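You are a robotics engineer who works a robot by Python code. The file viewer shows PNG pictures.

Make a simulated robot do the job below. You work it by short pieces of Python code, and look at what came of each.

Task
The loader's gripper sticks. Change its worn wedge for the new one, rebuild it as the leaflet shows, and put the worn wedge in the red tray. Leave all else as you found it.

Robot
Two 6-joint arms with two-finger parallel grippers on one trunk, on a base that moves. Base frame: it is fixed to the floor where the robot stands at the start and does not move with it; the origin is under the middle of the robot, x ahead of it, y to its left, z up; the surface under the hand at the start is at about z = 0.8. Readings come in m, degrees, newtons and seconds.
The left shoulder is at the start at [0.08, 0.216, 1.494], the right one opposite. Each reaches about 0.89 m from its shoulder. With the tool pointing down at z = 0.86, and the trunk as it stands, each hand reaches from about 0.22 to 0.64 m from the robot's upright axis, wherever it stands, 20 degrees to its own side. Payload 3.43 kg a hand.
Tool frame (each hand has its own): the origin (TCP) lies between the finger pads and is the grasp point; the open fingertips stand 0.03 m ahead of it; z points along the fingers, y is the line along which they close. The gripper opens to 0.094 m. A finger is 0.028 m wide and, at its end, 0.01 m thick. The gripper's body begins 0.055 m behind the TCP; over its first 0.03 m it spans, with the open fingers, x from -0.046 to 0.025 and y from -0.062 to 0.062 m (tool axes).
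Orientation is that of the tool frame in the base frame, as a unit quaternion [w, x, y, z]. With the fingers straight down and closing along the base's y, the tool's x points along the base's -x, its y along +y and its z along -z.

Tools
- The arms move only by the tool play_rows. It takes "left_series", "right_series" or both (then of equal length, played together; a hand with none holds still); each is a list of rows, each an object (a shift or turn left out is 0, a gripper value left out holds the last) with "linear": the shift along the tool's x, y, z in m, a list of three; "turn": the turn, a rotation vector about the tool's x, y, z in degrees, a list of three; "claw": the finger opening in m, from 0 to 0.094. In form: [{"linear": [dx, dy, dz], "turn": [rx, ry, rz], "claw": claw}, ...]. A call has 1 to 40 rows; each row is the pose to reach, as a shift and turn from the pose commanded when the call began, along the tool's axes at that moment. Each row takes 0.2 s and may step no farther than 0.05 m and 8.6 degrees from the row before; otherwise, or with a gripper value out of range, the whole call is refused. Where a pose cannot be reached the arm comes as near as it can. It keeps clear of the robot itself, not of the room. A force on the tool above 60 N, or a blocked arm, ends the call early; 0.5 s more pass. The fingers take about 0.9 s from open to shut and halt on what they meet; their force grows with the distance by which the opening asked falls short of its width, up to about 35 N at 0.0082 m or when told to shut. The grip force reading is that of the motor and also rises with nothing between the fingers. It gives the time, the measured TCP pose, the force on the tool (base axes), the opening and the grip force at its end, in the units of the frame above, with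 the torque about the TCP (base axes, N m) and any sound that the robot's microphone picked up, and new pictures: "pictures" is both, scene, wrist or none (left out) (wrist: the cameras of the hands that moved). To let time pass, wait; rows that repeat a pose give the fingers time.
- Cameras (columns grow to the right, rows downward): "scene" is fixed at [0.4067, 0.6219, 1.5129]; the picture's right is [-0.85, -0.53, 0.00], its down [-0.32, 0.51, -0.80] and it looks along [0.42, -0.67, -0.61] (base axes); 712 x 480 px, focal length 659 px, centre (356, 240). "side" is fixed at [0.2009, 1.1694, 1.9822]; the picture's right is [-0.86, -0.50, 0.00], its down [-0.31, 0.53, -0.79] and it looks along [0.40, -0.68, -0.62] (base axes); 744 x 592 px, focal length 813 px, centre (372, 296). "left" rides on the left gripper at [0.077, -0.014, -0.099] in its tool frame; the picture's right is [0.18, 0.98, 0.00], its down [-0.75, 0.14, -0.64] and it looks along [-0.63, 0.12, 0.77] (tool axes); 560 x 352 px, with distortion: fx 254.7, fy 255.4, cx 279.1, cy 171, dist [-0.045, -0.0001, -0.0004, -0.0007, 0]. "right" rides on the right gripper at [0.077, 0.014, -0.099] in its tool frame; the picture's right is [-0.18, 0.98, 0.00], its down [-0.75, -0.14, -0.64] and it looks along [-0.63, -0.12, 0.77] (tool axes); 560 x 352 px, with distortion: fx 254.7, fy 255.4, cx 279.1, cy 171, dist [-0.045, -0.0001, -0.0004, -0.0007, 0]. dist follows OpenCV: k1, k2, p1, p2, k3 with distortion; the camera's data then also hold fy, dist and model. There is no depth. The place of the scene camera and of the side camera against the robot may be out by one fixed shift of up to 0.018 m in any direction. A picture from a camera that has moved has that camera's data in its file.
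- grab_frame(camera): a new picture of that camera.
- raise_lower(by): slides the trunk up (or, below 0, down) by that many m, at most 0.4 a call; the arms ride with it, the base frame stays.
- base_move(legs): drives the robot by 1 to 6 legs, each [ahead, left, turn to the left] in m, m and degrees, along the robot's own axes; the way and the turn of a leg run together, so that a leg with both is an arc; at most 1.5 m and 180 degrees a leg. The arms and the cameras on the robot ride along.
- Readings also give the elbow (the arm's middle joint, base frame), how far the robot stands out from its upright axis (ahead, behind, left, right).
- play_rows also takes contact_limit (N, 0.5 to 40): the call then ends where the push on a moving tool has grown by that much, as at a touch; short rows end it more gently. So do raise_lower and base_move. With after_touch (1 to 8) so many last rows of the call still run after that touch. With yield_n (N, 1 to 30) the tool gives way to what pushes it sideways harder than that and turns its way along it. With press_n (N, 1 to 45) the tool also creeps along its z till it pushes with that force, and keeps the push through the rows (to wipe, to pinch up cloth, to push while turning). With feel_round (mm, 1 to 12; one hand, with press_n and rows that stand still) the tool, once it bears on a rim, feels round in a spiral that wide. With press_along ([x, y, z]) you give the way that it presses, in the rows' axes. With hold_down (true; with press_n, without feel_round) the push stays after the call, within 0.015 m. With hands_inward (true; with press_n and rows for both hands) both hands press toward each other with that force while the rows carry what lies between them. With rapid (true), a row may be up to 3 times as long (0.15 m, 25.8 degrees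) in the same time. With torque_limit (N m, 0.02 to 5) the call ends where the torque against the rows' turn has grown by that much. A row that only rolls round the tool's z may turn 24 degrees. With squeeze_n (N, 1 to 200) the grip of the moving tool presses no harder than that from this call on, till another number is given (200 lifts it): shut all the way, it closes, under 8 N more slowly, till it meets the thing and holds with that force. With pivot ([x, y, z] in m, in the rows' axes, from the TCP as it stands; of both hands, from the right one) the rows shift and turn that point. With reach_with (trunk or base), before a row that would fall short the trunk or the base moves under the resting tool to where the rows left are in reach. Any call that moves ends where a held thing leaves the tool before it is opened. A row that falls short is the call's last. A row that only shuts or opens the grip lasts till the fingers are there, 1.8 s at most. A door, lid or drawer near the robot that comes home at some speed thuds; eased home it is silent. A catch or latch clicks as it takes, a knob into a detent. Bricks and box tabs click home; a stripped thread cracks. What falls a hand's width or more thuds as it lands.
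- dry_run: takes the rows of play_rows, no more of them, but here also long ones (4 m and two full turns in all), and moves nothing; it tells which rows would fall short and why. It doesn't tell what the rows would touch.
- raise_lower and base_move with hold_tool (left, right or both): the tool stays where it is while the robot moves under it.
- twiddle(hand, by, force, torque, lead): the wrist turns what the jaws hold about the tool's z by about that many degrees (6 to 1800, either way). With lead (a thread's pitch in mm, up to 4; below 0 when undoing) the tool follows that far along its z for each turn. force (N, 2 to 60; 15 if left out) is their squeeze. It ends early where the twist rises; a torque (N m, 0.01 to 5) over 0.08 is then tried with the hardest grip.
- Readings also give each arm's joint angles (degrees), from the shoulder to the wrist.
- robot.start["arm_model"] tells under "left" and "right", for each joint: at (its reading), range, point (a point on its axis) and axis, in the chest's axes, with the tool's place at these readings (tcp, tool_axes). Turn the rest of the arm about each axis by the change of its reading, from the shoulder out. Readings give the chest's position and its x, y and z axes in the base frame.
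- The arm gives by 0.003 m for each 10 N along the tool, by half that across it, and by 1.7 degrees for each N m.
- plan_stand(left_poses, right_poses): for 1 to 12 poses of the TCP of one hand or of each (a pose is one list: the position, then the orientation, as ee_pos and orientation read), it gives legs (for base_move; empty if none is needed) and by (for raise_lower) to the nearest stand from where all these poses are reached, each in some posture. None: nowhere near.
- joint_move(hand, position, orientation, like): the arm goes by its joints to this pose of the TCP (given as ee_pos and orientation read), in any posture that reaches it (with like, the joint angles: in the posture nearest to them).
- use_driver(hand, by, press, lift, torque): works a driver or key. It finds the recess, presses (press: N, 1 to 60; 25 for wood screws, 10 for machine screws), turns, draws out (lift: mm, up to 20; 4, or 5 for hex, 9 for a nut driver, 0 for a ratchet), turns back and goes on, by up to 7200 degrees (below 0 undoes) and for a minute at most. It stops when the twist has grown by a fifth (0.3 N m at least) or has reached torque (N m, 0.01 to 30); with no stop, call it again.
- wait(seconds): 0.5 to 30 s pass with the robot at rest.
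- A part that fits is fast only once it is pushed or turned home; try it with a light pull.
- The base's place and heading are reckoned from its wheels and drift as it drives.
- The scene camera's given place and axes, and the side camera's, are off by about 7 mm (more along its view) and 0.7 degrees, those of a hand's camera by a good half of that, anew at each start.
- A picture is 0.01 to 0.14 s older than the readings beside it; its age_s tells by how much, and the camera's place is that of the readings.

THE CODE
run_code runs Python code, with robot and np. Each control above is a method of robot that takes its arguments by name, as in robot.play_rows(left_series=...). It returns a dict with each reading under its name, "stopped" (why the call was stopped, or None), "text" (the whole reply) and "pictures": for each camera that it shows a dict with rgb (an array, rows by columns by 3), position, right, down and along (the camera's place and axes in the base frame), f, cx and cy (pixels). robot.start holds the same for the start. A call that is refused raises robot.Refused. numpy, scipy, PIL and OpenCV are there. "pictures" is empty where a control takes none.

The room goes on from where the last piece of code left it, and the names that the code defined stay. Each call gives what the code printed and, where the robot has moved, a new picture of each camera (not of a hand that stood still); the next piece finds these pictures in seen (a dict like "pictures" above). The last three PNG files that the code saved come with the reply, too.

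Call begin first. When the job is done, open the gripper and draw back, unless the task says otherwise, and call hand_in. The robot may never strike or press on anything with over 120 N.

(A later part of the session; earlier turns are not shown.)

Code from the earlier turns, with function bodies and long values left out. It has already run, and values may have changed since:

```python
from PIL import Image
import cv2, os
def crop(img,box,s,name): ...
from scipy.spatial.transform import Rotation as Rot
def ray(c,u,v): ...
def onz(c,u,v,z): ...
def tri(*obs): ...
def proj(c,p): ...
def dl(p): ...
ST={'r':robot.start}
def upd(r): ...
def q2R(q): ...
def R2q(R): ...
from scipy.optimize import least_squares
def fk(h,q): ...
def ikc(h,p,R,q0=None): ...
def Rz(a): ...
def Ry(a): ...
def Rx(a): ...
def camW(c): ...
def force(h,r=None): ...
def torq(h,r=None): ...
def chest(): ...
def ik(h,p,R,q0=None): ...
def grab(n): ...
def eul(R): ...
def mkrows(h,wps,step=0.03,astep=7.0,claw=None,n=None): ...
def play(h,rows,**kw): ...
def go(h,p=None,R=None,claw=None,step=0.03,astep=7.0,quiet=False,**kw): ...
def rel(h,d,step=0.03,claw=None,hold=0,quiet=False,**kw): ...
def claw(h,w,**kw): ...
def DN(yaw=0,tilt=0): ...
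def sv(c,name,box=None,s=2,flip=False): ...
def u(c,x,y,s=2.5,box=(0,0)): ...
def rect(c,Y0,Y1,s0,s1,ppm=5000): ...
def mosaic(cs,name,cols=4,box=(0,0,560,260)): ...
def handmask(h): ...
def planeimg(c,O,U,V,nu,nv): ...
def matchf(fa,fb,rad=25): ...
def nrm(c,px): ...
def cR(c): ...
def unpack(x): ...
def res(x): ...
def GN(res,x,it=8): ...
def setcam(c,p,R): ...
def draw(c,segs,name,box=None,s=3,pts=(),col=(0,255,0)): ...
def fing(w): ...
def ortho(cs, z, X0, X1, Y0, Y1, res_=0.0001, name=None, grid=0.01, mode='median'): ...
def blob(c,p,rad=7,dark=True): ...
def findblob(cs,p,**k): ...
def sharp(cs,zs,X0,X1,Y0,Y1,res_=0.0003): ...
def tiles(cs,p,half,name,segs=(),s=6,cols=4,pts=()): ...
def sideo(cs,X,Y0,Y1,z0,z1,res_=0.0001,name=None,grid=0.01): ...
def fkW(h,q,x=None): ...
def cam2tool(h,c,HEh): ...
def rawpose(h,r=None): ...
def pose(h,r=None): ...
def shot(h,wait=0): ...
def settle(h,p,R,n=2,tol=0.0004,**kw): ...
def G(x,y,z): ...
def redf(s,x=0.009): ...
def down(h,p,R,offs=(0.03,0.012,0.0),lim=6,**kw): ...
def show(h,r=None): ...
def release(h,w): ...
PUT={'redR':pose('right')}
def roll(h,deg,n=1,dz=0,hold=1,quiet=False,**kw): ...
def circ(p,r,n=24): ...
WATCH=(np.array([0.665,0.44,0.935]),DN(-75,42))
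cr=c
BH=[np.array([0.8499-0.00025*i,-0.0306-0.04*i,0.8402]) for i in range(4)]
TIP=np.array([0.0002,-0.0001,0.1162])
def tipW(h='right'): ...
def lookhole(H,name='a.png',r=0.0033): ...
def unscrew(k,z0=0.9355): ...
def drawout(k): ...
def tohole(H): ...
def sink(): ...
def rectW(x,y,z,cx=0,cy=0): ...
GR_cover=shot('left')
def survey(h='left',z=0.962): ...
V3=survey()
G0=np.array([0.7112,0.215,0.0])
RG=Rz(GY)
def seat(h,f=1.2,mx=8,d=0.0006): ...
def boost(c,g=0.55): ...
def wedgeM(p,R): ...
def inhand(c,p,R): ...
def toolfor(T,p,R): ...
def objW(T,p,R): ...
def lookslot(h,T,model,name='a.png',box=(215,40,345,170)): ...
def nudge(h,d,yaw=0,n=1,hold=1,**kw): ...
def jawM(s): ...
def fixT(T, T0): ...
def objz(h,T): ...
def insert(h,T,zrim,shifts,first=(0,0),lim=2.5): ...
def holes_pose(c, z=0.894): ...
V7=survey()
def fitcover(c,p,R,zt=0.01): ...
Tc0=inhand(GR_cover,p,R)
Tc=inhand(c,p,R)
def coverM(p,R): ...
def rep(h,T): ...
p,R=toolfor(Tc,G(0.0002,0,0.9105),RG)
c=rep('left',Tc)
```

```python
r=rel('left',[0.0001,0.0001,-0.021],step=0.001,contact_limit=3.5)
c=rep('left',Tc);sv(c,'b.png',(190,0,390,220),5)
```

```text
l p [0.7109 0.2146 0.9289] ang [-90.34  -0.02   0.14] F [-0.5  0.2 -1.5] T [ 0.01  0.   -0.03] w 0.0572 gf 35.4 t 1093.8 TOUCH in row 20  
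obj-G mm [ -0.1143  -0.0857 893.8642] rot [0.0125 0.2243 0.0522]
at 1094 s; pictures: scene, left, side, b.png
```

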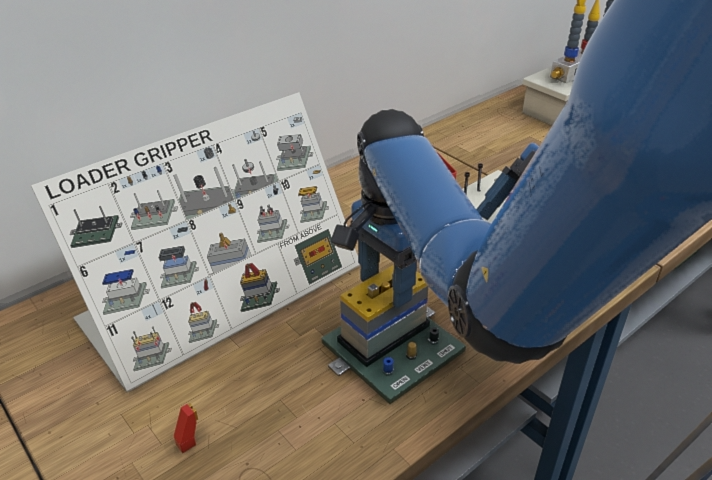

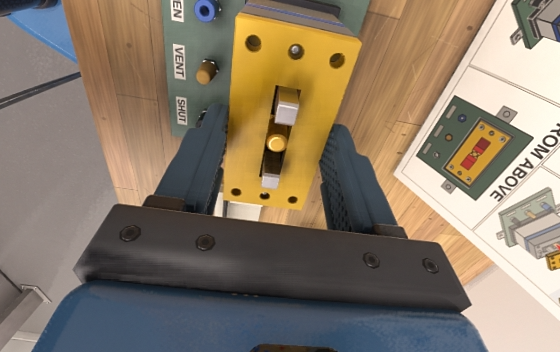

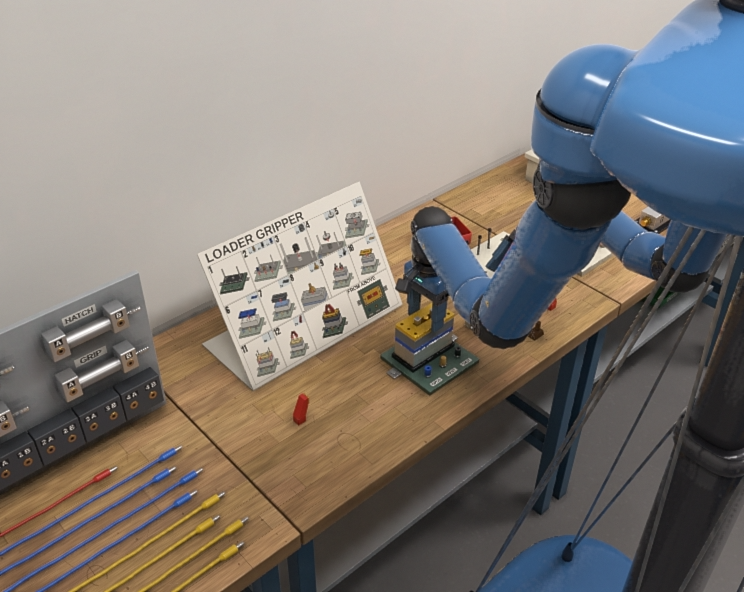

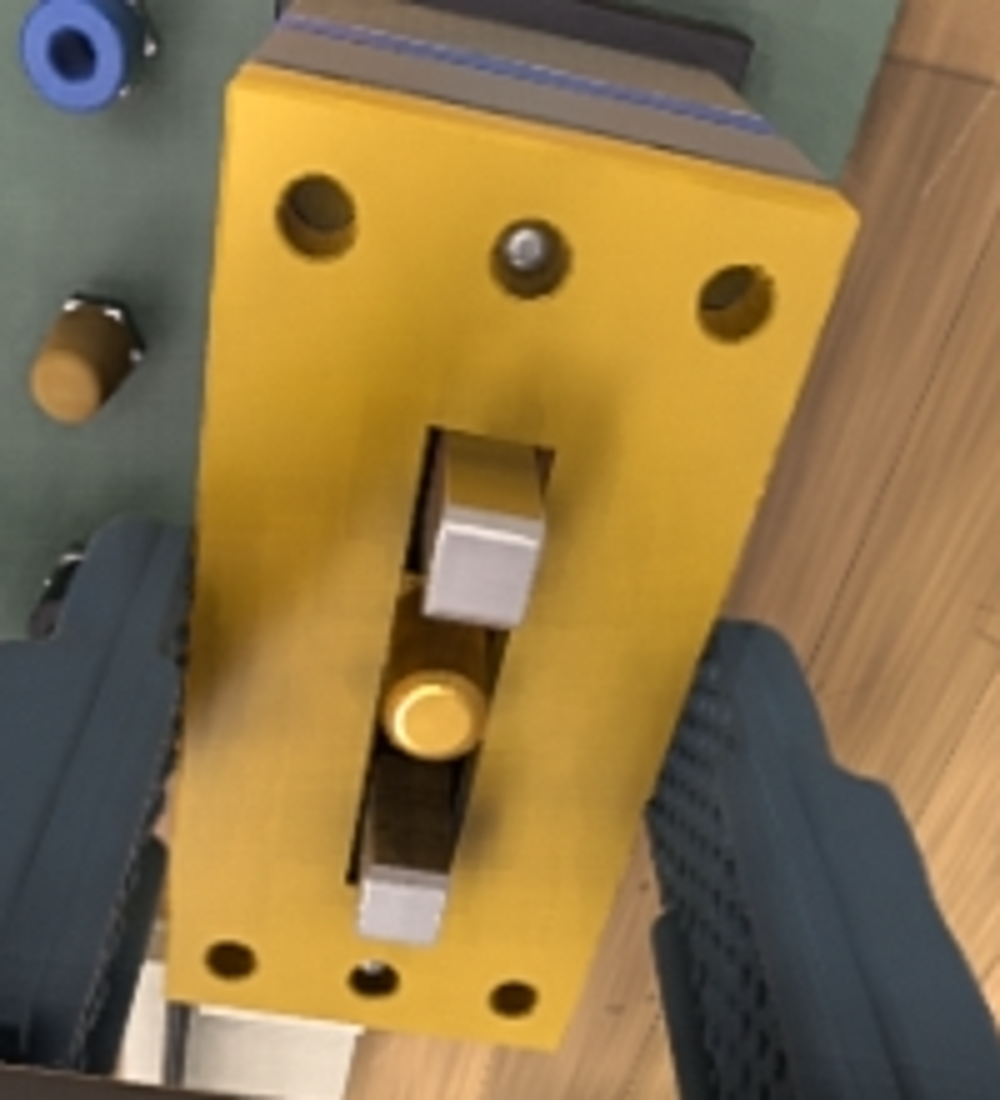

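```python
seat('left',f=3)
release('left',0.08)
rel('left',[0,0,0.04],step=0.01,quiet=True)
c=shot('left',0.5);pc,Rc_=fitcover(c,G(0,0,0.894),RG);print(pc,np.degrees(Rot.from_matrix(Rc_).as_rotvec()))
go('left',[0.69,0.40,0.985],DN(-85,10),claw=0.094,quiet=True)
go('left',WATCH[0]+[-0.005,0.025,0.005],WATCH[1],quiet=True)
go('right',[0.74,-0.03,0.98],DN(40,5),quiet=True)
V8=[]
for p,y in (([0.83,-0.06,0.965],0),([0.83,-0.12,0.965],0),([0.845,-0.09,0.975],60),([0.845,-0.09,0.975],-60)):
    go('right',p,DN(y),quiet=True);V8.append(shot('right',0.5))
ortho(V8,0.8935,0.835,0.865,-0.17,-0.01,0.0001,name='a.png',grid=0.005,mode='mean');
tiles(V8,[0.85,-0.09,0.87],110,'b.png',s=3,cols=2,pts=[h+[0,0,0.0535] for h in BH])
```

```text
z 0.9290 Fz 0.5  z 0.9290 Fz 0.6  z 0.9286 Fz 2.7  z 0.9286 Fz 3.3
l p [0.7117 0.2146 0.9286] ang [-90.34   0.02  -0.01] F [-0.4  0.7  0. ] T [-0.02  0.02 -0.01] w 0.0798 gf 0.0 t 1099.0  
res [-0.    0.25  0.14  0.5  -0.11 -0.42 -0.24 -0.83  0.01  0.28  0.17  0.27 -0.07  0.03  0.  ]
[0.7112 0.2144 0.8938] [ 0.0217  0.0014 -0.2296]
at 1117 s; pictures: scene, right, left, side, a.png, b.png
```

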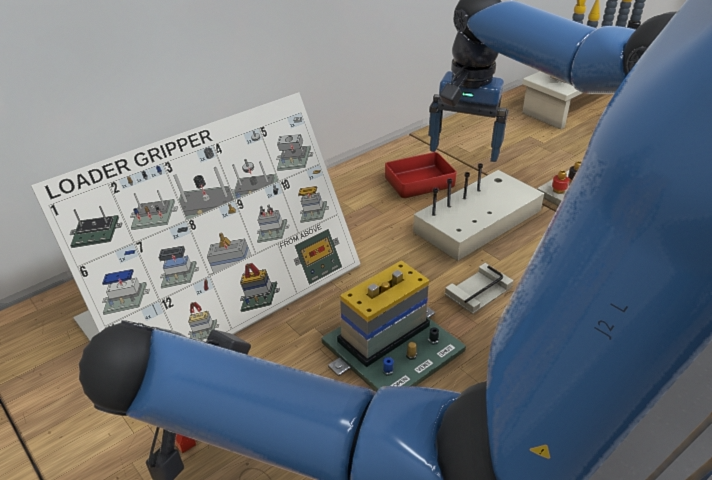

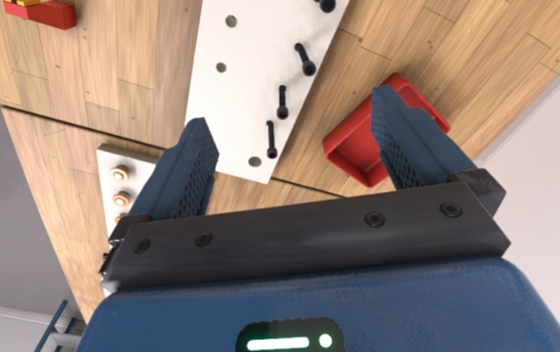

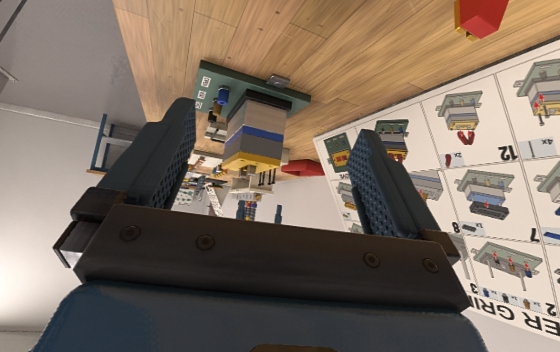

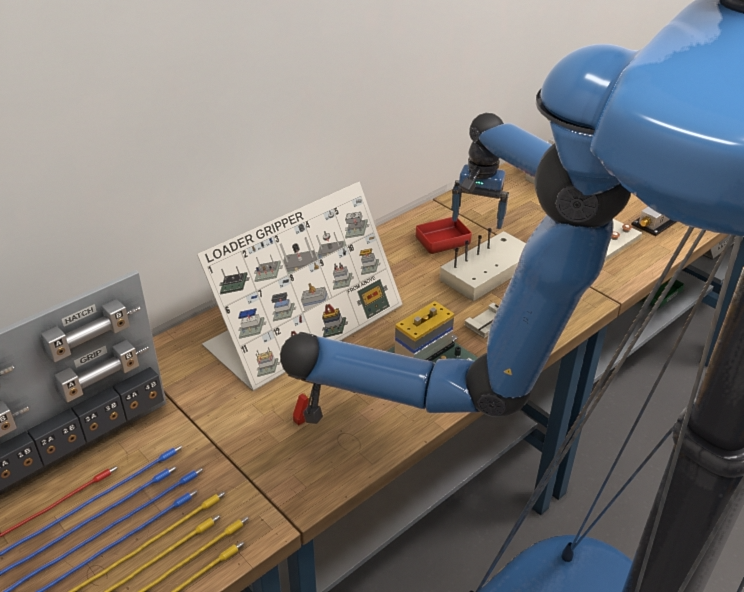

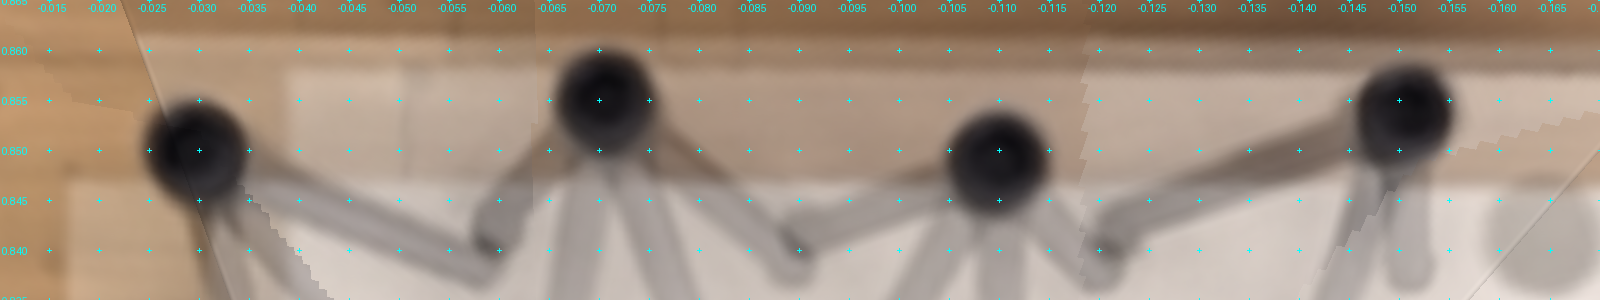

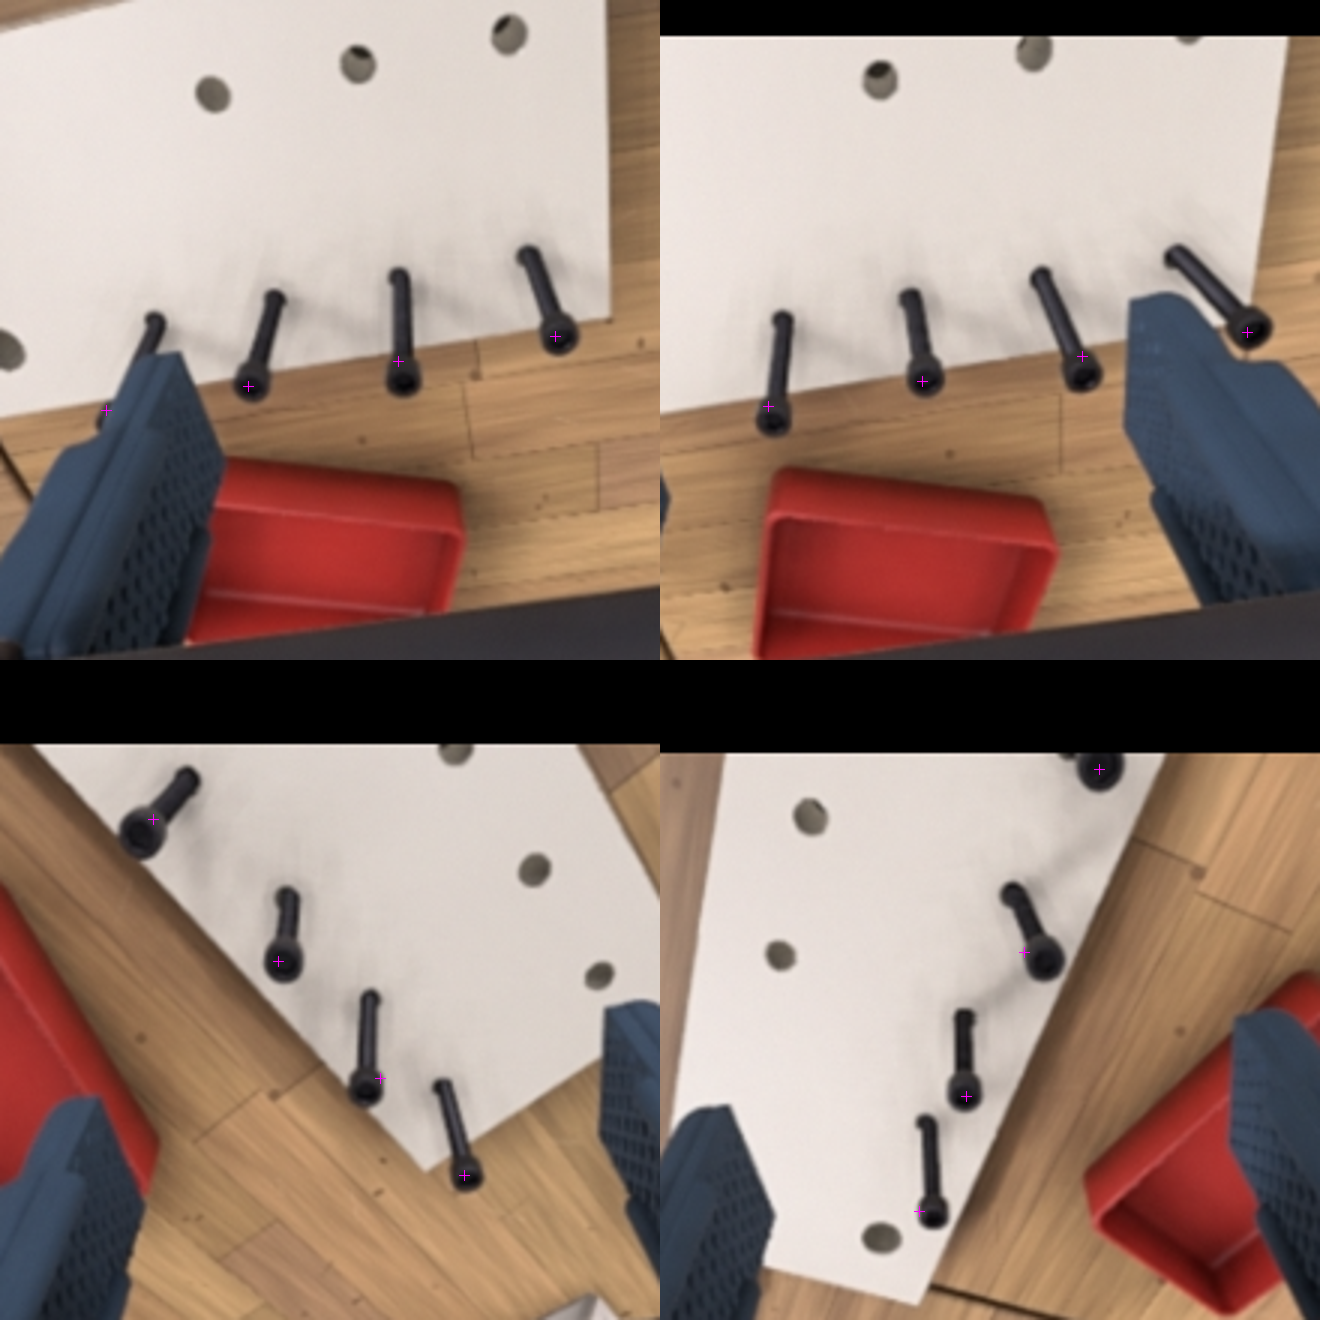

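```python
HEADS=[np.array([0.8500,-0.0296]),np.array([0.8550,-0.0706]),np.array([0.8490,-0.110]),np.array([0.8537,-0.1508])]
print([ik('right',[*h,0.9197],DN(0))[0][3].round(0) for h in HEADS])
G0=np.array([0.7113,0.2148,0.0])
SCR={'FL':G(-0.02,0.048,0.904),'BL':G(0.02,0.048,0.904),'FR':G(-0.02,-0.048,0.904),'BR':G(0.02,-0.048,0.904)}
def tipfit(c):
    # silhouette of the shank's last 25 mm against a light ground
    t=c['tp']+c['tR']@TIP;z=c['tR'][:,2];a=proj(c,t);b=proj(c,t-z*0.03);d=(b-a)/np.linalg.norm(b-a);n=np.array([d[1],-d[0]])
    g=c['rgb'].astype(np.float32)[...,0]
    s=np.arange(-10,14,0.1);w=np.arange(-9,9,0.1);Pp=a+s[:,None,None]*d+w[None,:,None]*n
    im=cv2.remap(g,Pp[...,0].astype(np.float32),Pp[...,1].astype(np.float32),cv2.INTER_CUBIC)
    m=im<(np.percentile(im,8)+np.percentile(im,80))/2
    rows=(s>5)&(s<10);lat=np.mean([w[r].mean() for r in m[rows] if r.any()])
    k=np.argmin(abs(w-lat));end=s[np.argmax(m[:,k-3:k+4].mean(1)>0.5)]
    px=a+lat*n+(end+2.6)*d;o,dd=ray(c,*px);oo=c['tR'].T@(o-c['tp']);dd=c['tR'].T@dd
    return oo+dd*(TIP[2]-oo[2])/dd[2]
def pickscrew(i):
    global TIP
    TIP=np.array([0.0002,-0.0001,0.1162])
    p=np.array([*HEADS[i],0.9198])
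    go('right',p+[0,0,0.045],DN(0),claw=0.02,quiet=True)
    r=down('right',p,DN(0),offs=(0.02,0.008,0),lim=4)
    if r['stopped']: return False
    claw('right',0,squeeze_n=25)
    if not 0.007<ST['r']['right_gripper_width']<0.01: return False
    TIP[2]=pose('right')[0][2]-0.8035
    go('right',[BH[i][0],BH[i][1],0.9215],DN(0),step=0.002,quiet=True,contact_limit=5)
    r=go('right',[BH[i][0],BH[i][1],0.945],DN(0),step=0.005,contact_limit=5)
    r=go('right',[BH[i][0],BH[i][1],0.985],DN(0),step=0.01,contact_limit=5)
    c=shot('right',0.5);t=tipfit(c);print('tip in hand',t);TIP=t
    tt=c['tp']+c['tR']@TIP;u0,v0=proj(c,tt).astype(int);draw(c,[circ(tt,0.0025)],'b.png',(u0-30,v0-25,u0+30,v0+65),9)
    return not r['stopped']
def screwR():
    # tool turned so that the screw hangs upright
    ax=TIP-np.array([0,0,0.028]);ax/=np.linalg.norm(ax);v=np.cross(ax,[0,0,1.])
    return DN(0)@Rot.from_rotvec(v).as_matrix()
def tocover(k):
    H=SCR[k];R=screwR()
    go('right',[0.80,0.03,1.045],DN(0),quiet=True)
    go('right',H-R@TIP+[0,0,0.025],R,quiet=True)
    down('right',H-R@TIP+[0,0,0.003],R,offs=(0.012,0.005,0),lim=3)
    return lookhole(H,r=0.0036)
if pickscrew(0): c=tocover('FL')
```

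```text
[np.float64(35.0), np.float64(28.0), np.float64(29.0), np.float64(12.0)]
r p [ 0.8496 -0.0295  0.9191] ang [ 0.29 -0.18  0.08] F [0.  0.3 1.4] T [-0.03 -0.02 -0.01] w 0.0197 gf 0.1 t 1122.3  
r p [ 0.8492 -0.0292  0.9198] ang [ 0.29 -0.22  0.07] F [-0.1  0.2  0.8] T [ 0.02  0.04 -0.01] w 0.0085 gf 19.4 t 1123.9  
r p [ 0.8506 -0.0304  0.945 ] ang [-0.13 -0.15  0.07] F [ 0.2  0.2 -0.6] T [-0.02 -0.02 -0.01] w 0.0085 gf 18.8 t 1126.2  
r p [ 0.8497 -0.0305  0.9857] ang [ 0.3  -0.11  0.08] F [ 0.5  0.2 -0.3] T [-0.01  0.02  0.  ] w 0.0085 gf 19.3 t 1128.2  
tip in hand [0.0064 0.0005 0.1163]
r p [0.69   0.2625 1.0234] ang [-0.04  3.75 -0.41] F [0.2 0.1 1.5] T [ 0.01  0.01 -0.06] w 0.0085 gf 19.3 t 1134.9  
tip-hole mm [-0.351  -0.5078  2.9623]
at 1135 s; pictures: scene, right, side, b.png, a.png
```

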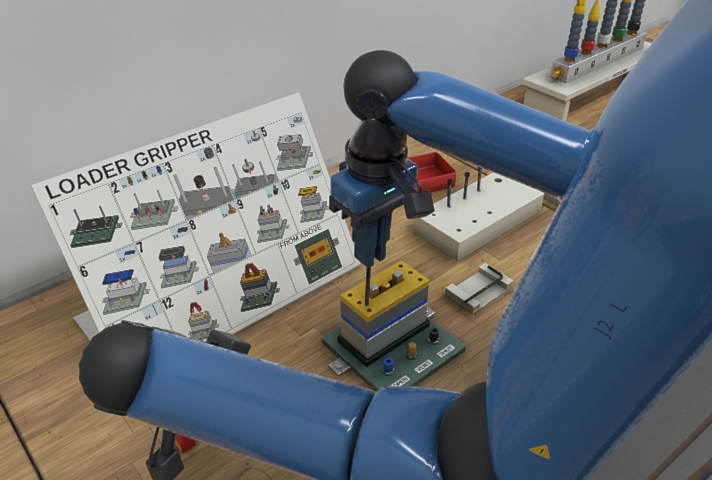

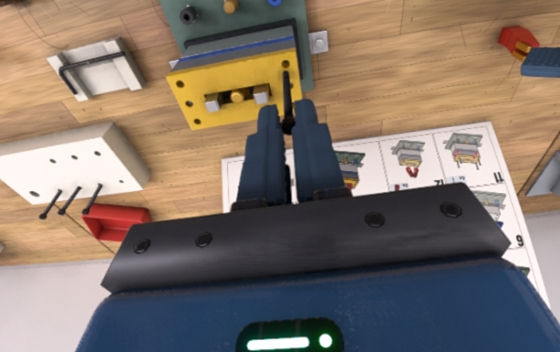

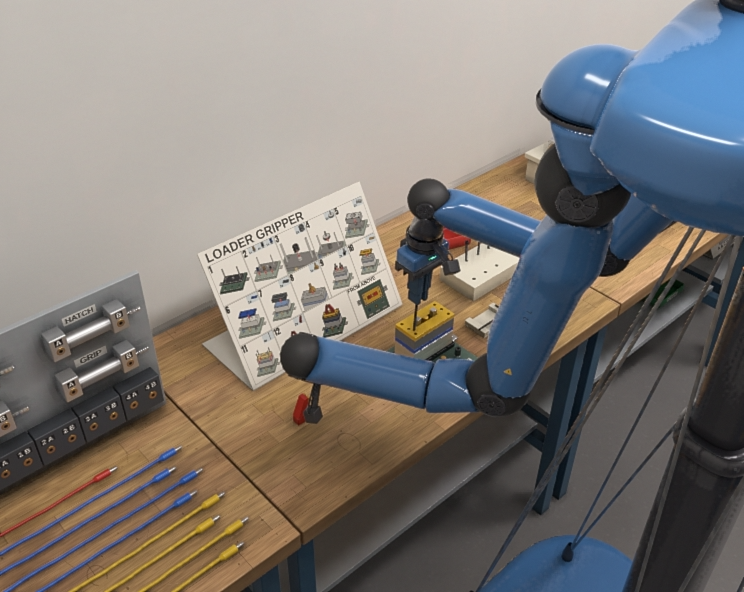

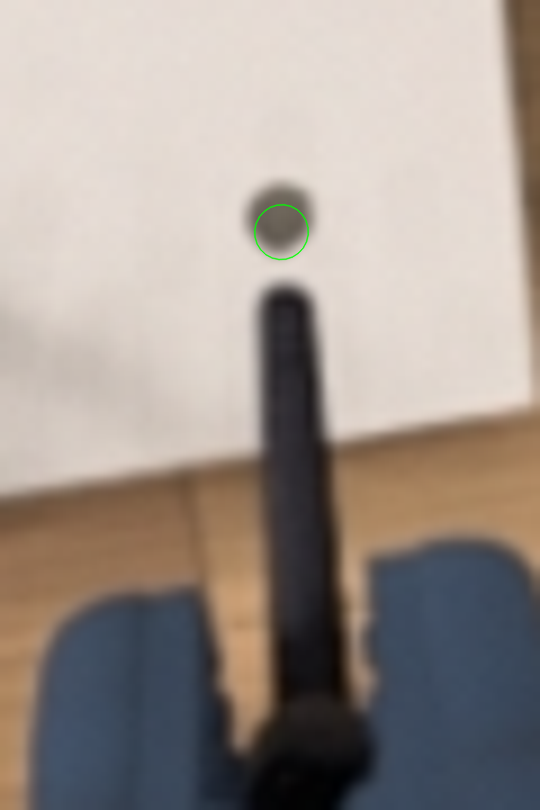

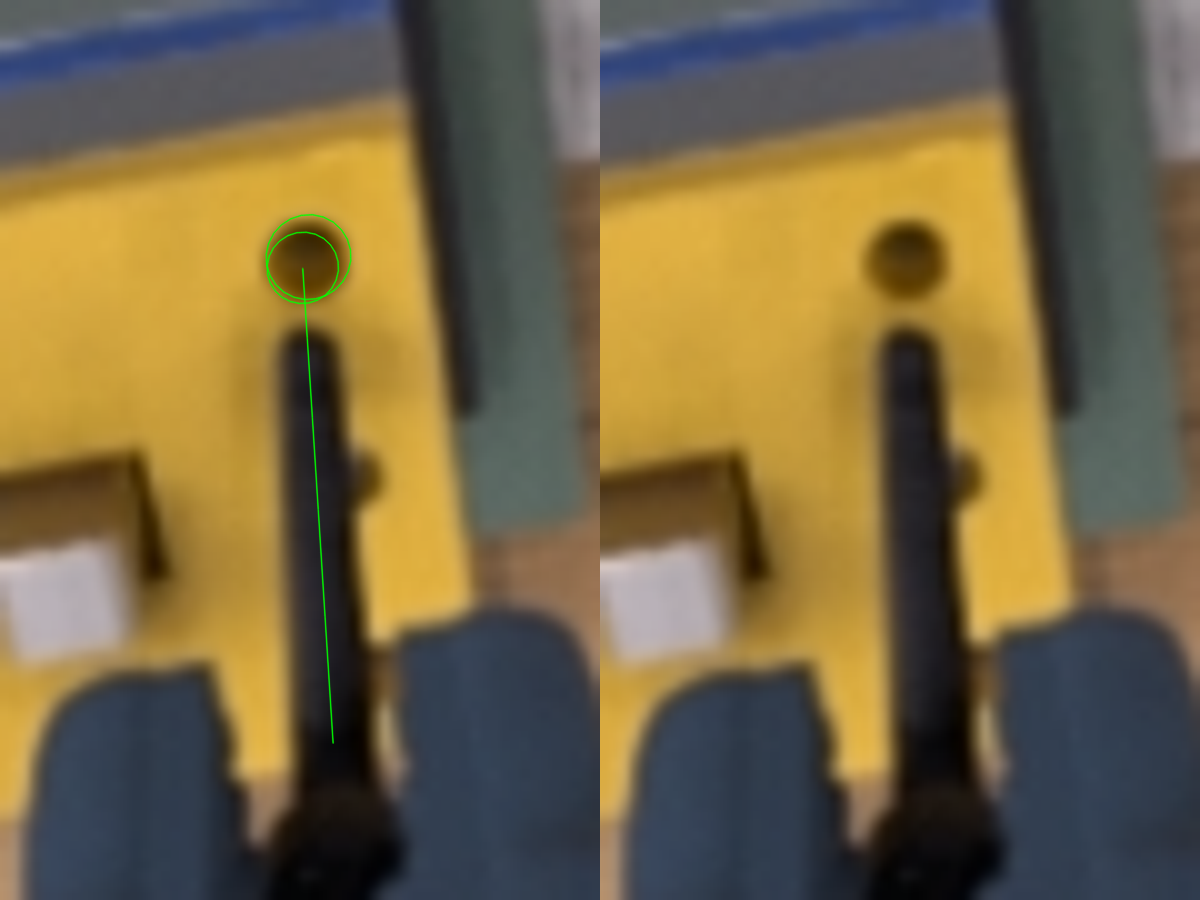

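```python
def tipfit(c):
    t=c['tp']+c['tR']@np.array([0,0,TIP[2]]);z=c['tR'][:,2];a=proj(c,t);b=proj(c,t-z*0.03);d=(b-a)/np.linalg.norm(b-a);n=np.array([d[1],-d[0]])
    g=c['rgb'].astype(np.float32)[...,0]
    s=np.arange(-10,14,0.1);w=np.arange(-9,9,0.1);Pp=a+s[:,None,None]*d+w[None,:,None]*n
    im=cv2.remap(g,Pp[...,0].astype(np.float32),Pp[...,1].astype(np.float32),cv2.INTER_CUBIC)
    m=im<(np.percentile(im,8)+np.percentile(im,80))/2
    rows=(s>4)&(s<8);lat=np.mean([w[r].mean() for r in m[rows] if r.any()])
    k=np.argmin(abs(w-lat));col=m[:,k-3:k+4].mean(1)>0.5;j=len(s)-1
    while j>0 and col[j]: j-=1
    px=a+lat*n+(s[j]+2.6)*d;o,dd=ray(c,*px);oo=c['tR'].T@(o-c['tp']);dd=c['tR'].T@dd
    return oo+dd*(TIP[2]-oo[2])/dd[2]
print(tipfit(cr))
TIP=tipfit(c);print(TIP)
rel('right',[0,0,0.012],quiet=True)
H=SCR['FL'];R=screwR()
go('right',H-R@TIP+[0,0,0.018],R,quiet=True)
down('right',H-R@TIP+[0,0,0.003],R,offs=(0.01,0.005,0),lim=3)
c=lookhole(H,r=0.0036)
def leftlook(H,name='b.png'):
    cl=shot('left');p,R=pose('right');t=p+R@TIP;u0,v0=proj(cl,H).astype(int)
    a=draw(cl,[circ(H,0.0036),[t,p+R@np.array([0,0,0.028])]],None,(u0-25,v0-15,u0+25,v0+65),10);b=draw(cl,[],None,(u0-25,v0-15,u0+25,v0+65),10)
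    Image.fromarray(np.hstack([a,b])).rotate(180).save(name)
leftlook(H)
```

```text
[-0.0002 -0.0001  0.1163]
[-0.0005 -0.0002  0.1163]
r p [0.6909 0.2622 1.0236] ang [ 0.05 -0.69  0.08] F [ 0.3 -0.1  1.1] T [0.03 0.03 0.  ] w 0.0085 gf 19.2 t 1138.3  
tip-hole mm [-1.4913 -0.8522  3.3564]
at 1138 s; pictures: scene, right, side, a.png, b.png
```

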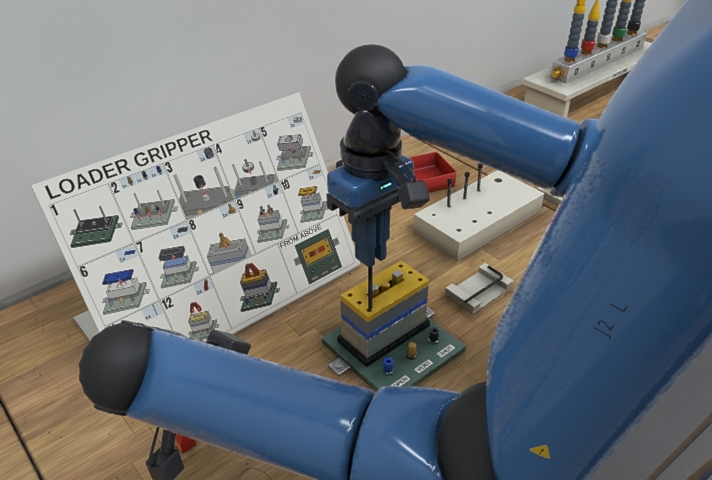

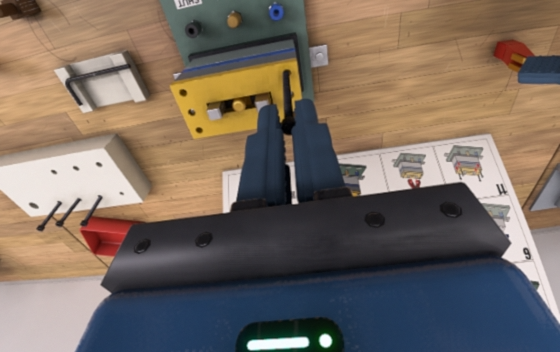

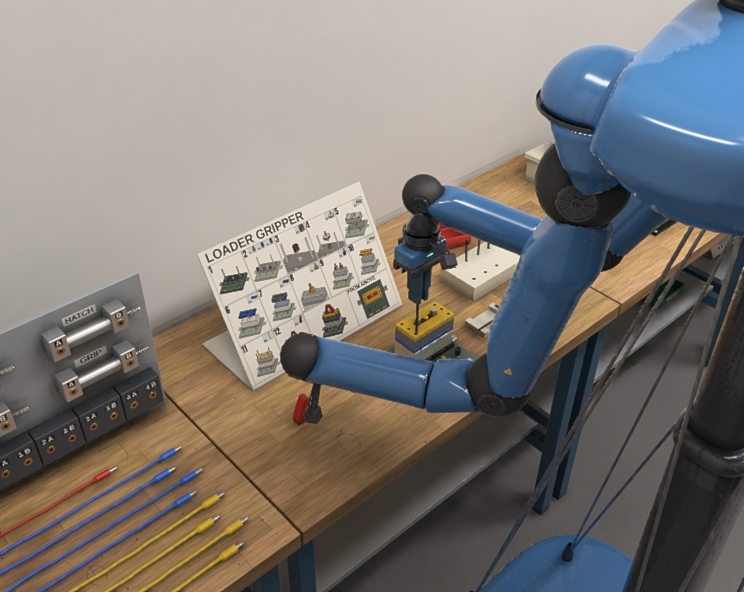

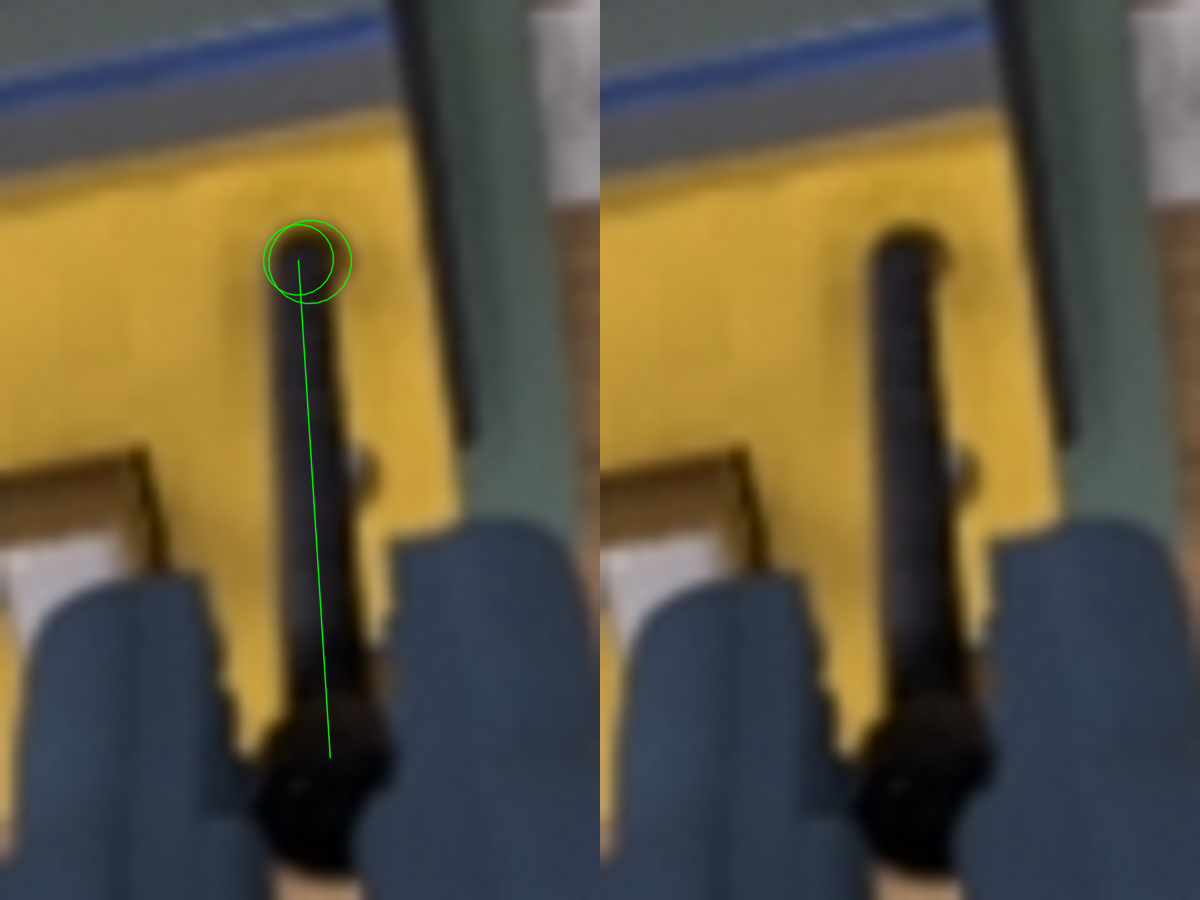

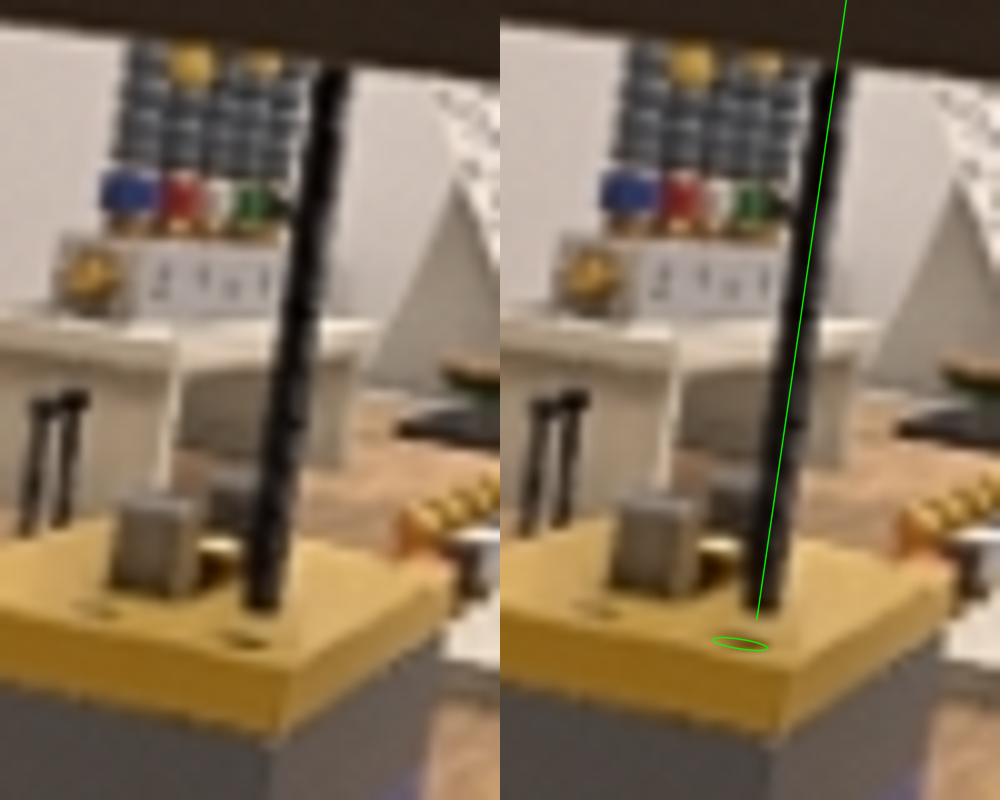

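```python
def aim(H,tol=0.0005,n=4):
    for i in range(n):
        c=shot('right');e=H-(c['tp']+c['tR']@TIP);print('  aim',(e*1e3).round(2))
        if np.linalg.norm(e[:2])<tol: return True
        rel('right',[e[0]*0.8,e[1]*0.8,0],hold=1,quiet=True)
    return False
def feed(k):
    H=SCR[k];R=screwR()
    aim(H)
    r=rel('right',[0,0,-0.009],step=0.001,contact_limit=2.5)
    if r['stopped']: return False
    for z in (0.88,0.86,0.84,0.829):
        r=go('right',np.array([H[0],H[1],z])-R@TIP,R,step=0.002,contact_limit=2.5,quiet=True)
        if r['stopped']: print(tipW());return False
    r=rel('right',[0,0,-0.012],step=0.001,contact_limit=2.5);print(tipW());return True
feed('FL')
```

```text
aim [ 1.49  0.85 -3.36]
  aim [ 0.45 -0.08 -2.81]
r p [0.6919 0.2636 1.0145] ang [-0.02 -0.22 -0.19] F [ 0.3 -0.2  0. ] T [0.02 0.01 0.  ] w 0.0085 gf 19.1 t 1141.1  
r p [0.6912 0.2632 0.9381] ang [-0.07 -0.71 -0.17] F [-0.3 -0.2  1.4] T [ 0.01  0.03 -0.05] w 0.0085 gf 19.2 t 1152.2 TOUCH in row 9 ( 
[0.6903 0.2627 0.8219]
at 1152 s; pictures: scene, right, side
```

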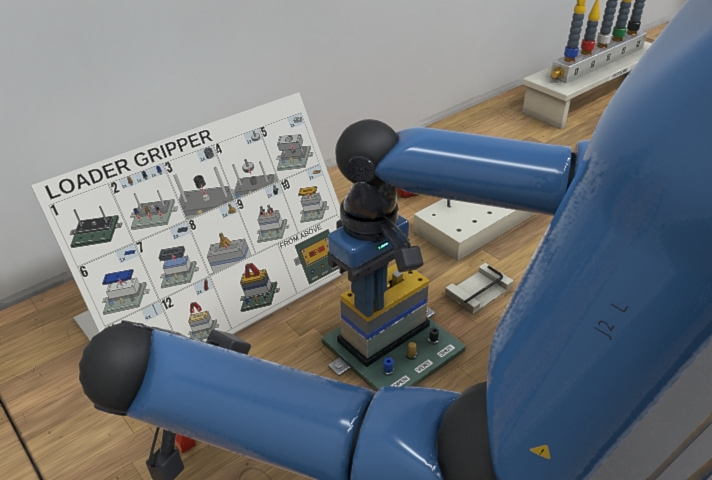

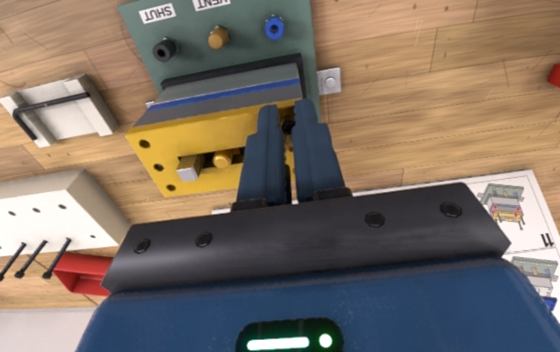

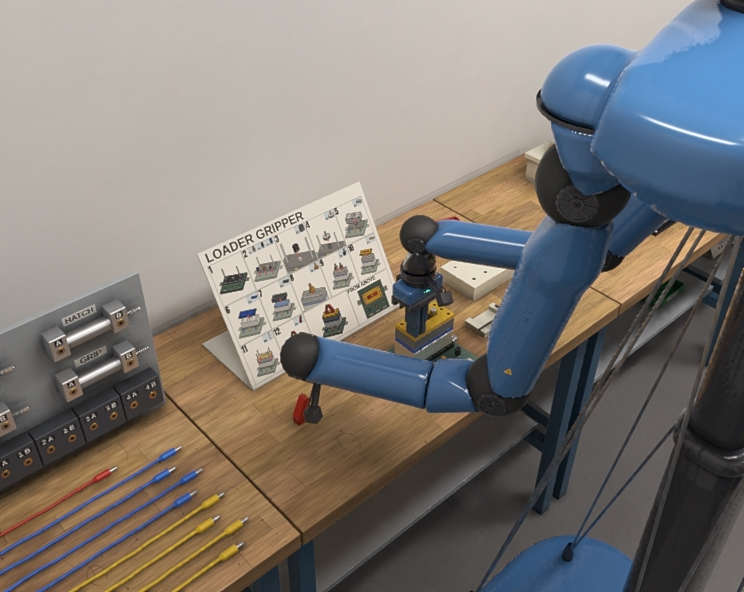

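```python
def squareup(k,z,yaw=90):
    H=SCR[k]
    release('right',0.016)
    rel('right',[0,0,0.006],quiet=True)
    go('right',[H[0],H[1],z+0.006],DN(yaw),quiet=True,astep=8)
    go('right',[H[0],H[1],z],DN(yaw),step=0.002,contact_limit=4)
squareup('FL',0.9385)
r=upd(robot.twiddle(hand='right',by=720,force=20,lead=0.8));show('right')
def pulltest():
    claw('right',0,squeeze_n=25);z0=pose('right')[0][2]
    r=rel('right',[0,0,0.002],step=0.001,hold=2);F=force('right')[2]
    rel('right',[0,0,-0.002],step=0.001,hold=1,quiet=True);release('right',0.016);return F
print(pulltest())
```

```text
r p [0.6919 0.2637 0.9388] ang [-0.01 -0.66 -0.13] F [-0.2  0.6 -0.9] T [ 0.   -0.04 -0.01] w 0.0158 gf 0.1 t 1153.3  
r p [0.6911 0.2624 0.9386] ang [89.79  0.42  0.24] F [ 1.2 -0.4 -0.4] T [ 0.01 -0.03  0.  ] w 0.0158 gf 0.1 t 1158.0  
r p [0.6922 0.2627 0.9375] ang [-90.21   0.21   0.01] F [ 0.6 -0.1 -0.3] T [-0.01  0.01  0.01] w 0.0161 gf 0.0 t 1195.4  ['fingers rolled: 720.0', 'strokes: 5']
r p [0.6921 0.2625 0.9363] ang [-90.21   0.1   -0.03] F [0.1 0.6 0.1] T [-0.01  0.04  0.  ] w 0.0091 gf 22.6 t 1196.8  
r p [0.6921 0.2625 0.9368] ang [-90.27   0.1   -0.03] F [-1.2  0.  -5.7] T [-0.03 -0.03 -0.02] w 0.0091 gf 22.7 t 1197.7  
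r p [0.6923 0.263  0.9377] ang [-90.27   0.31   0.29] F [-0.3  0.6 -0.3] T [-0.02 -0.01 -0.03] w 0.0159 gf 0.0 t 1199.6  
-5.7
at 1200 s; pictures: scene, right, side
```

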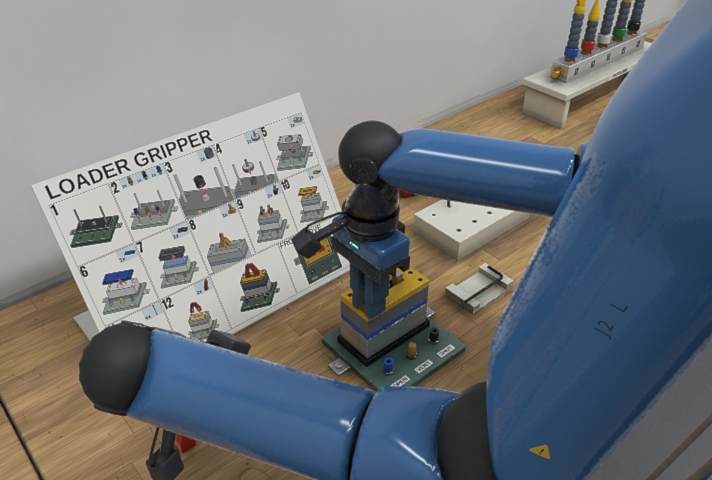

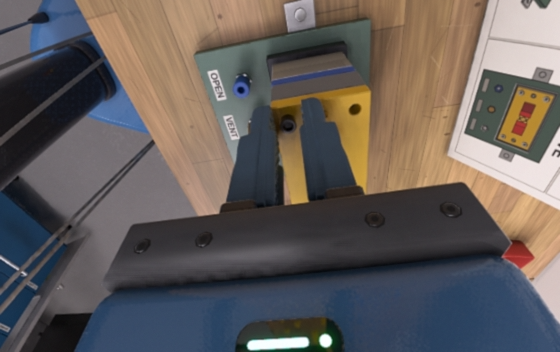

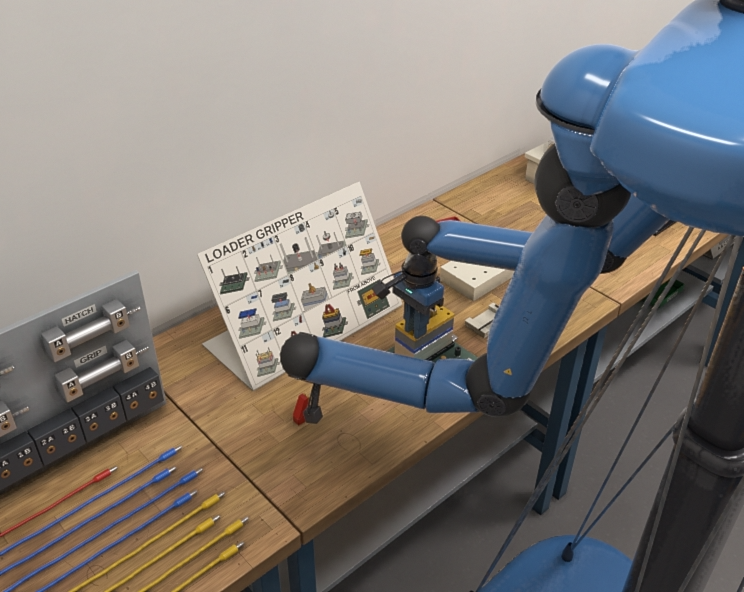

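```python
rel('right',[0,0,0.04],step=0.01,quiet=True)
go('right',[0.74,0.12,0.99],DN(0),quiet=True)
go('right',[0.82,-0.04,0.98],DN(0),quiet=True)
if pickscrew(1): c=tocover('BL')
```

```text
r p [ 0.855  -0.071   0.9198] ang [ 0.04 -0.07  0.35] F [0.5 0.5 0.3] T [-0.02  0.02  0.01] w 0.0199 gf 0.0 t 1210.6  
r p [ 0.8559 -0.0709  0.9203] ang [0.12 0.1  0.19] F [ 0.5 -0.   1. ] T [-0.03  0.04  0.02] w 0.0086 gf 19.5 t 1212.2  
r p [ 0.8501 -0.0705  0.945 ] ang [ 0.04 -0.18 -0.12] F [-0.1 -0.  -0.5] T [ 0.01 -0.02 -0.01] w 0.0086 gf 19.3 t 1214.9  
r p [ 0.8497 -0.0705  0.9849] ang [ 0.09 -0.18 -0.12] F [ 0.4  0.6 -0.8] T [-0.01  0.01  0.04] w 0.0086 gf 19.5 t 1217.0  
tip in hand [0.     0.0006 0.1168]
r p [0.7308 0.2631 1.0234] ang [-0.01 -0.03 -0.44] F [-0.3 -0.1  0.7] T [-0.02  0.02  0.  ] w 0.0086 gf 19.1 t 1223.4  
tip-hole mm [-0.55    0.1088  2.5353]
at 1223 s; pictures: scene, right, side, b.png, a.png
```

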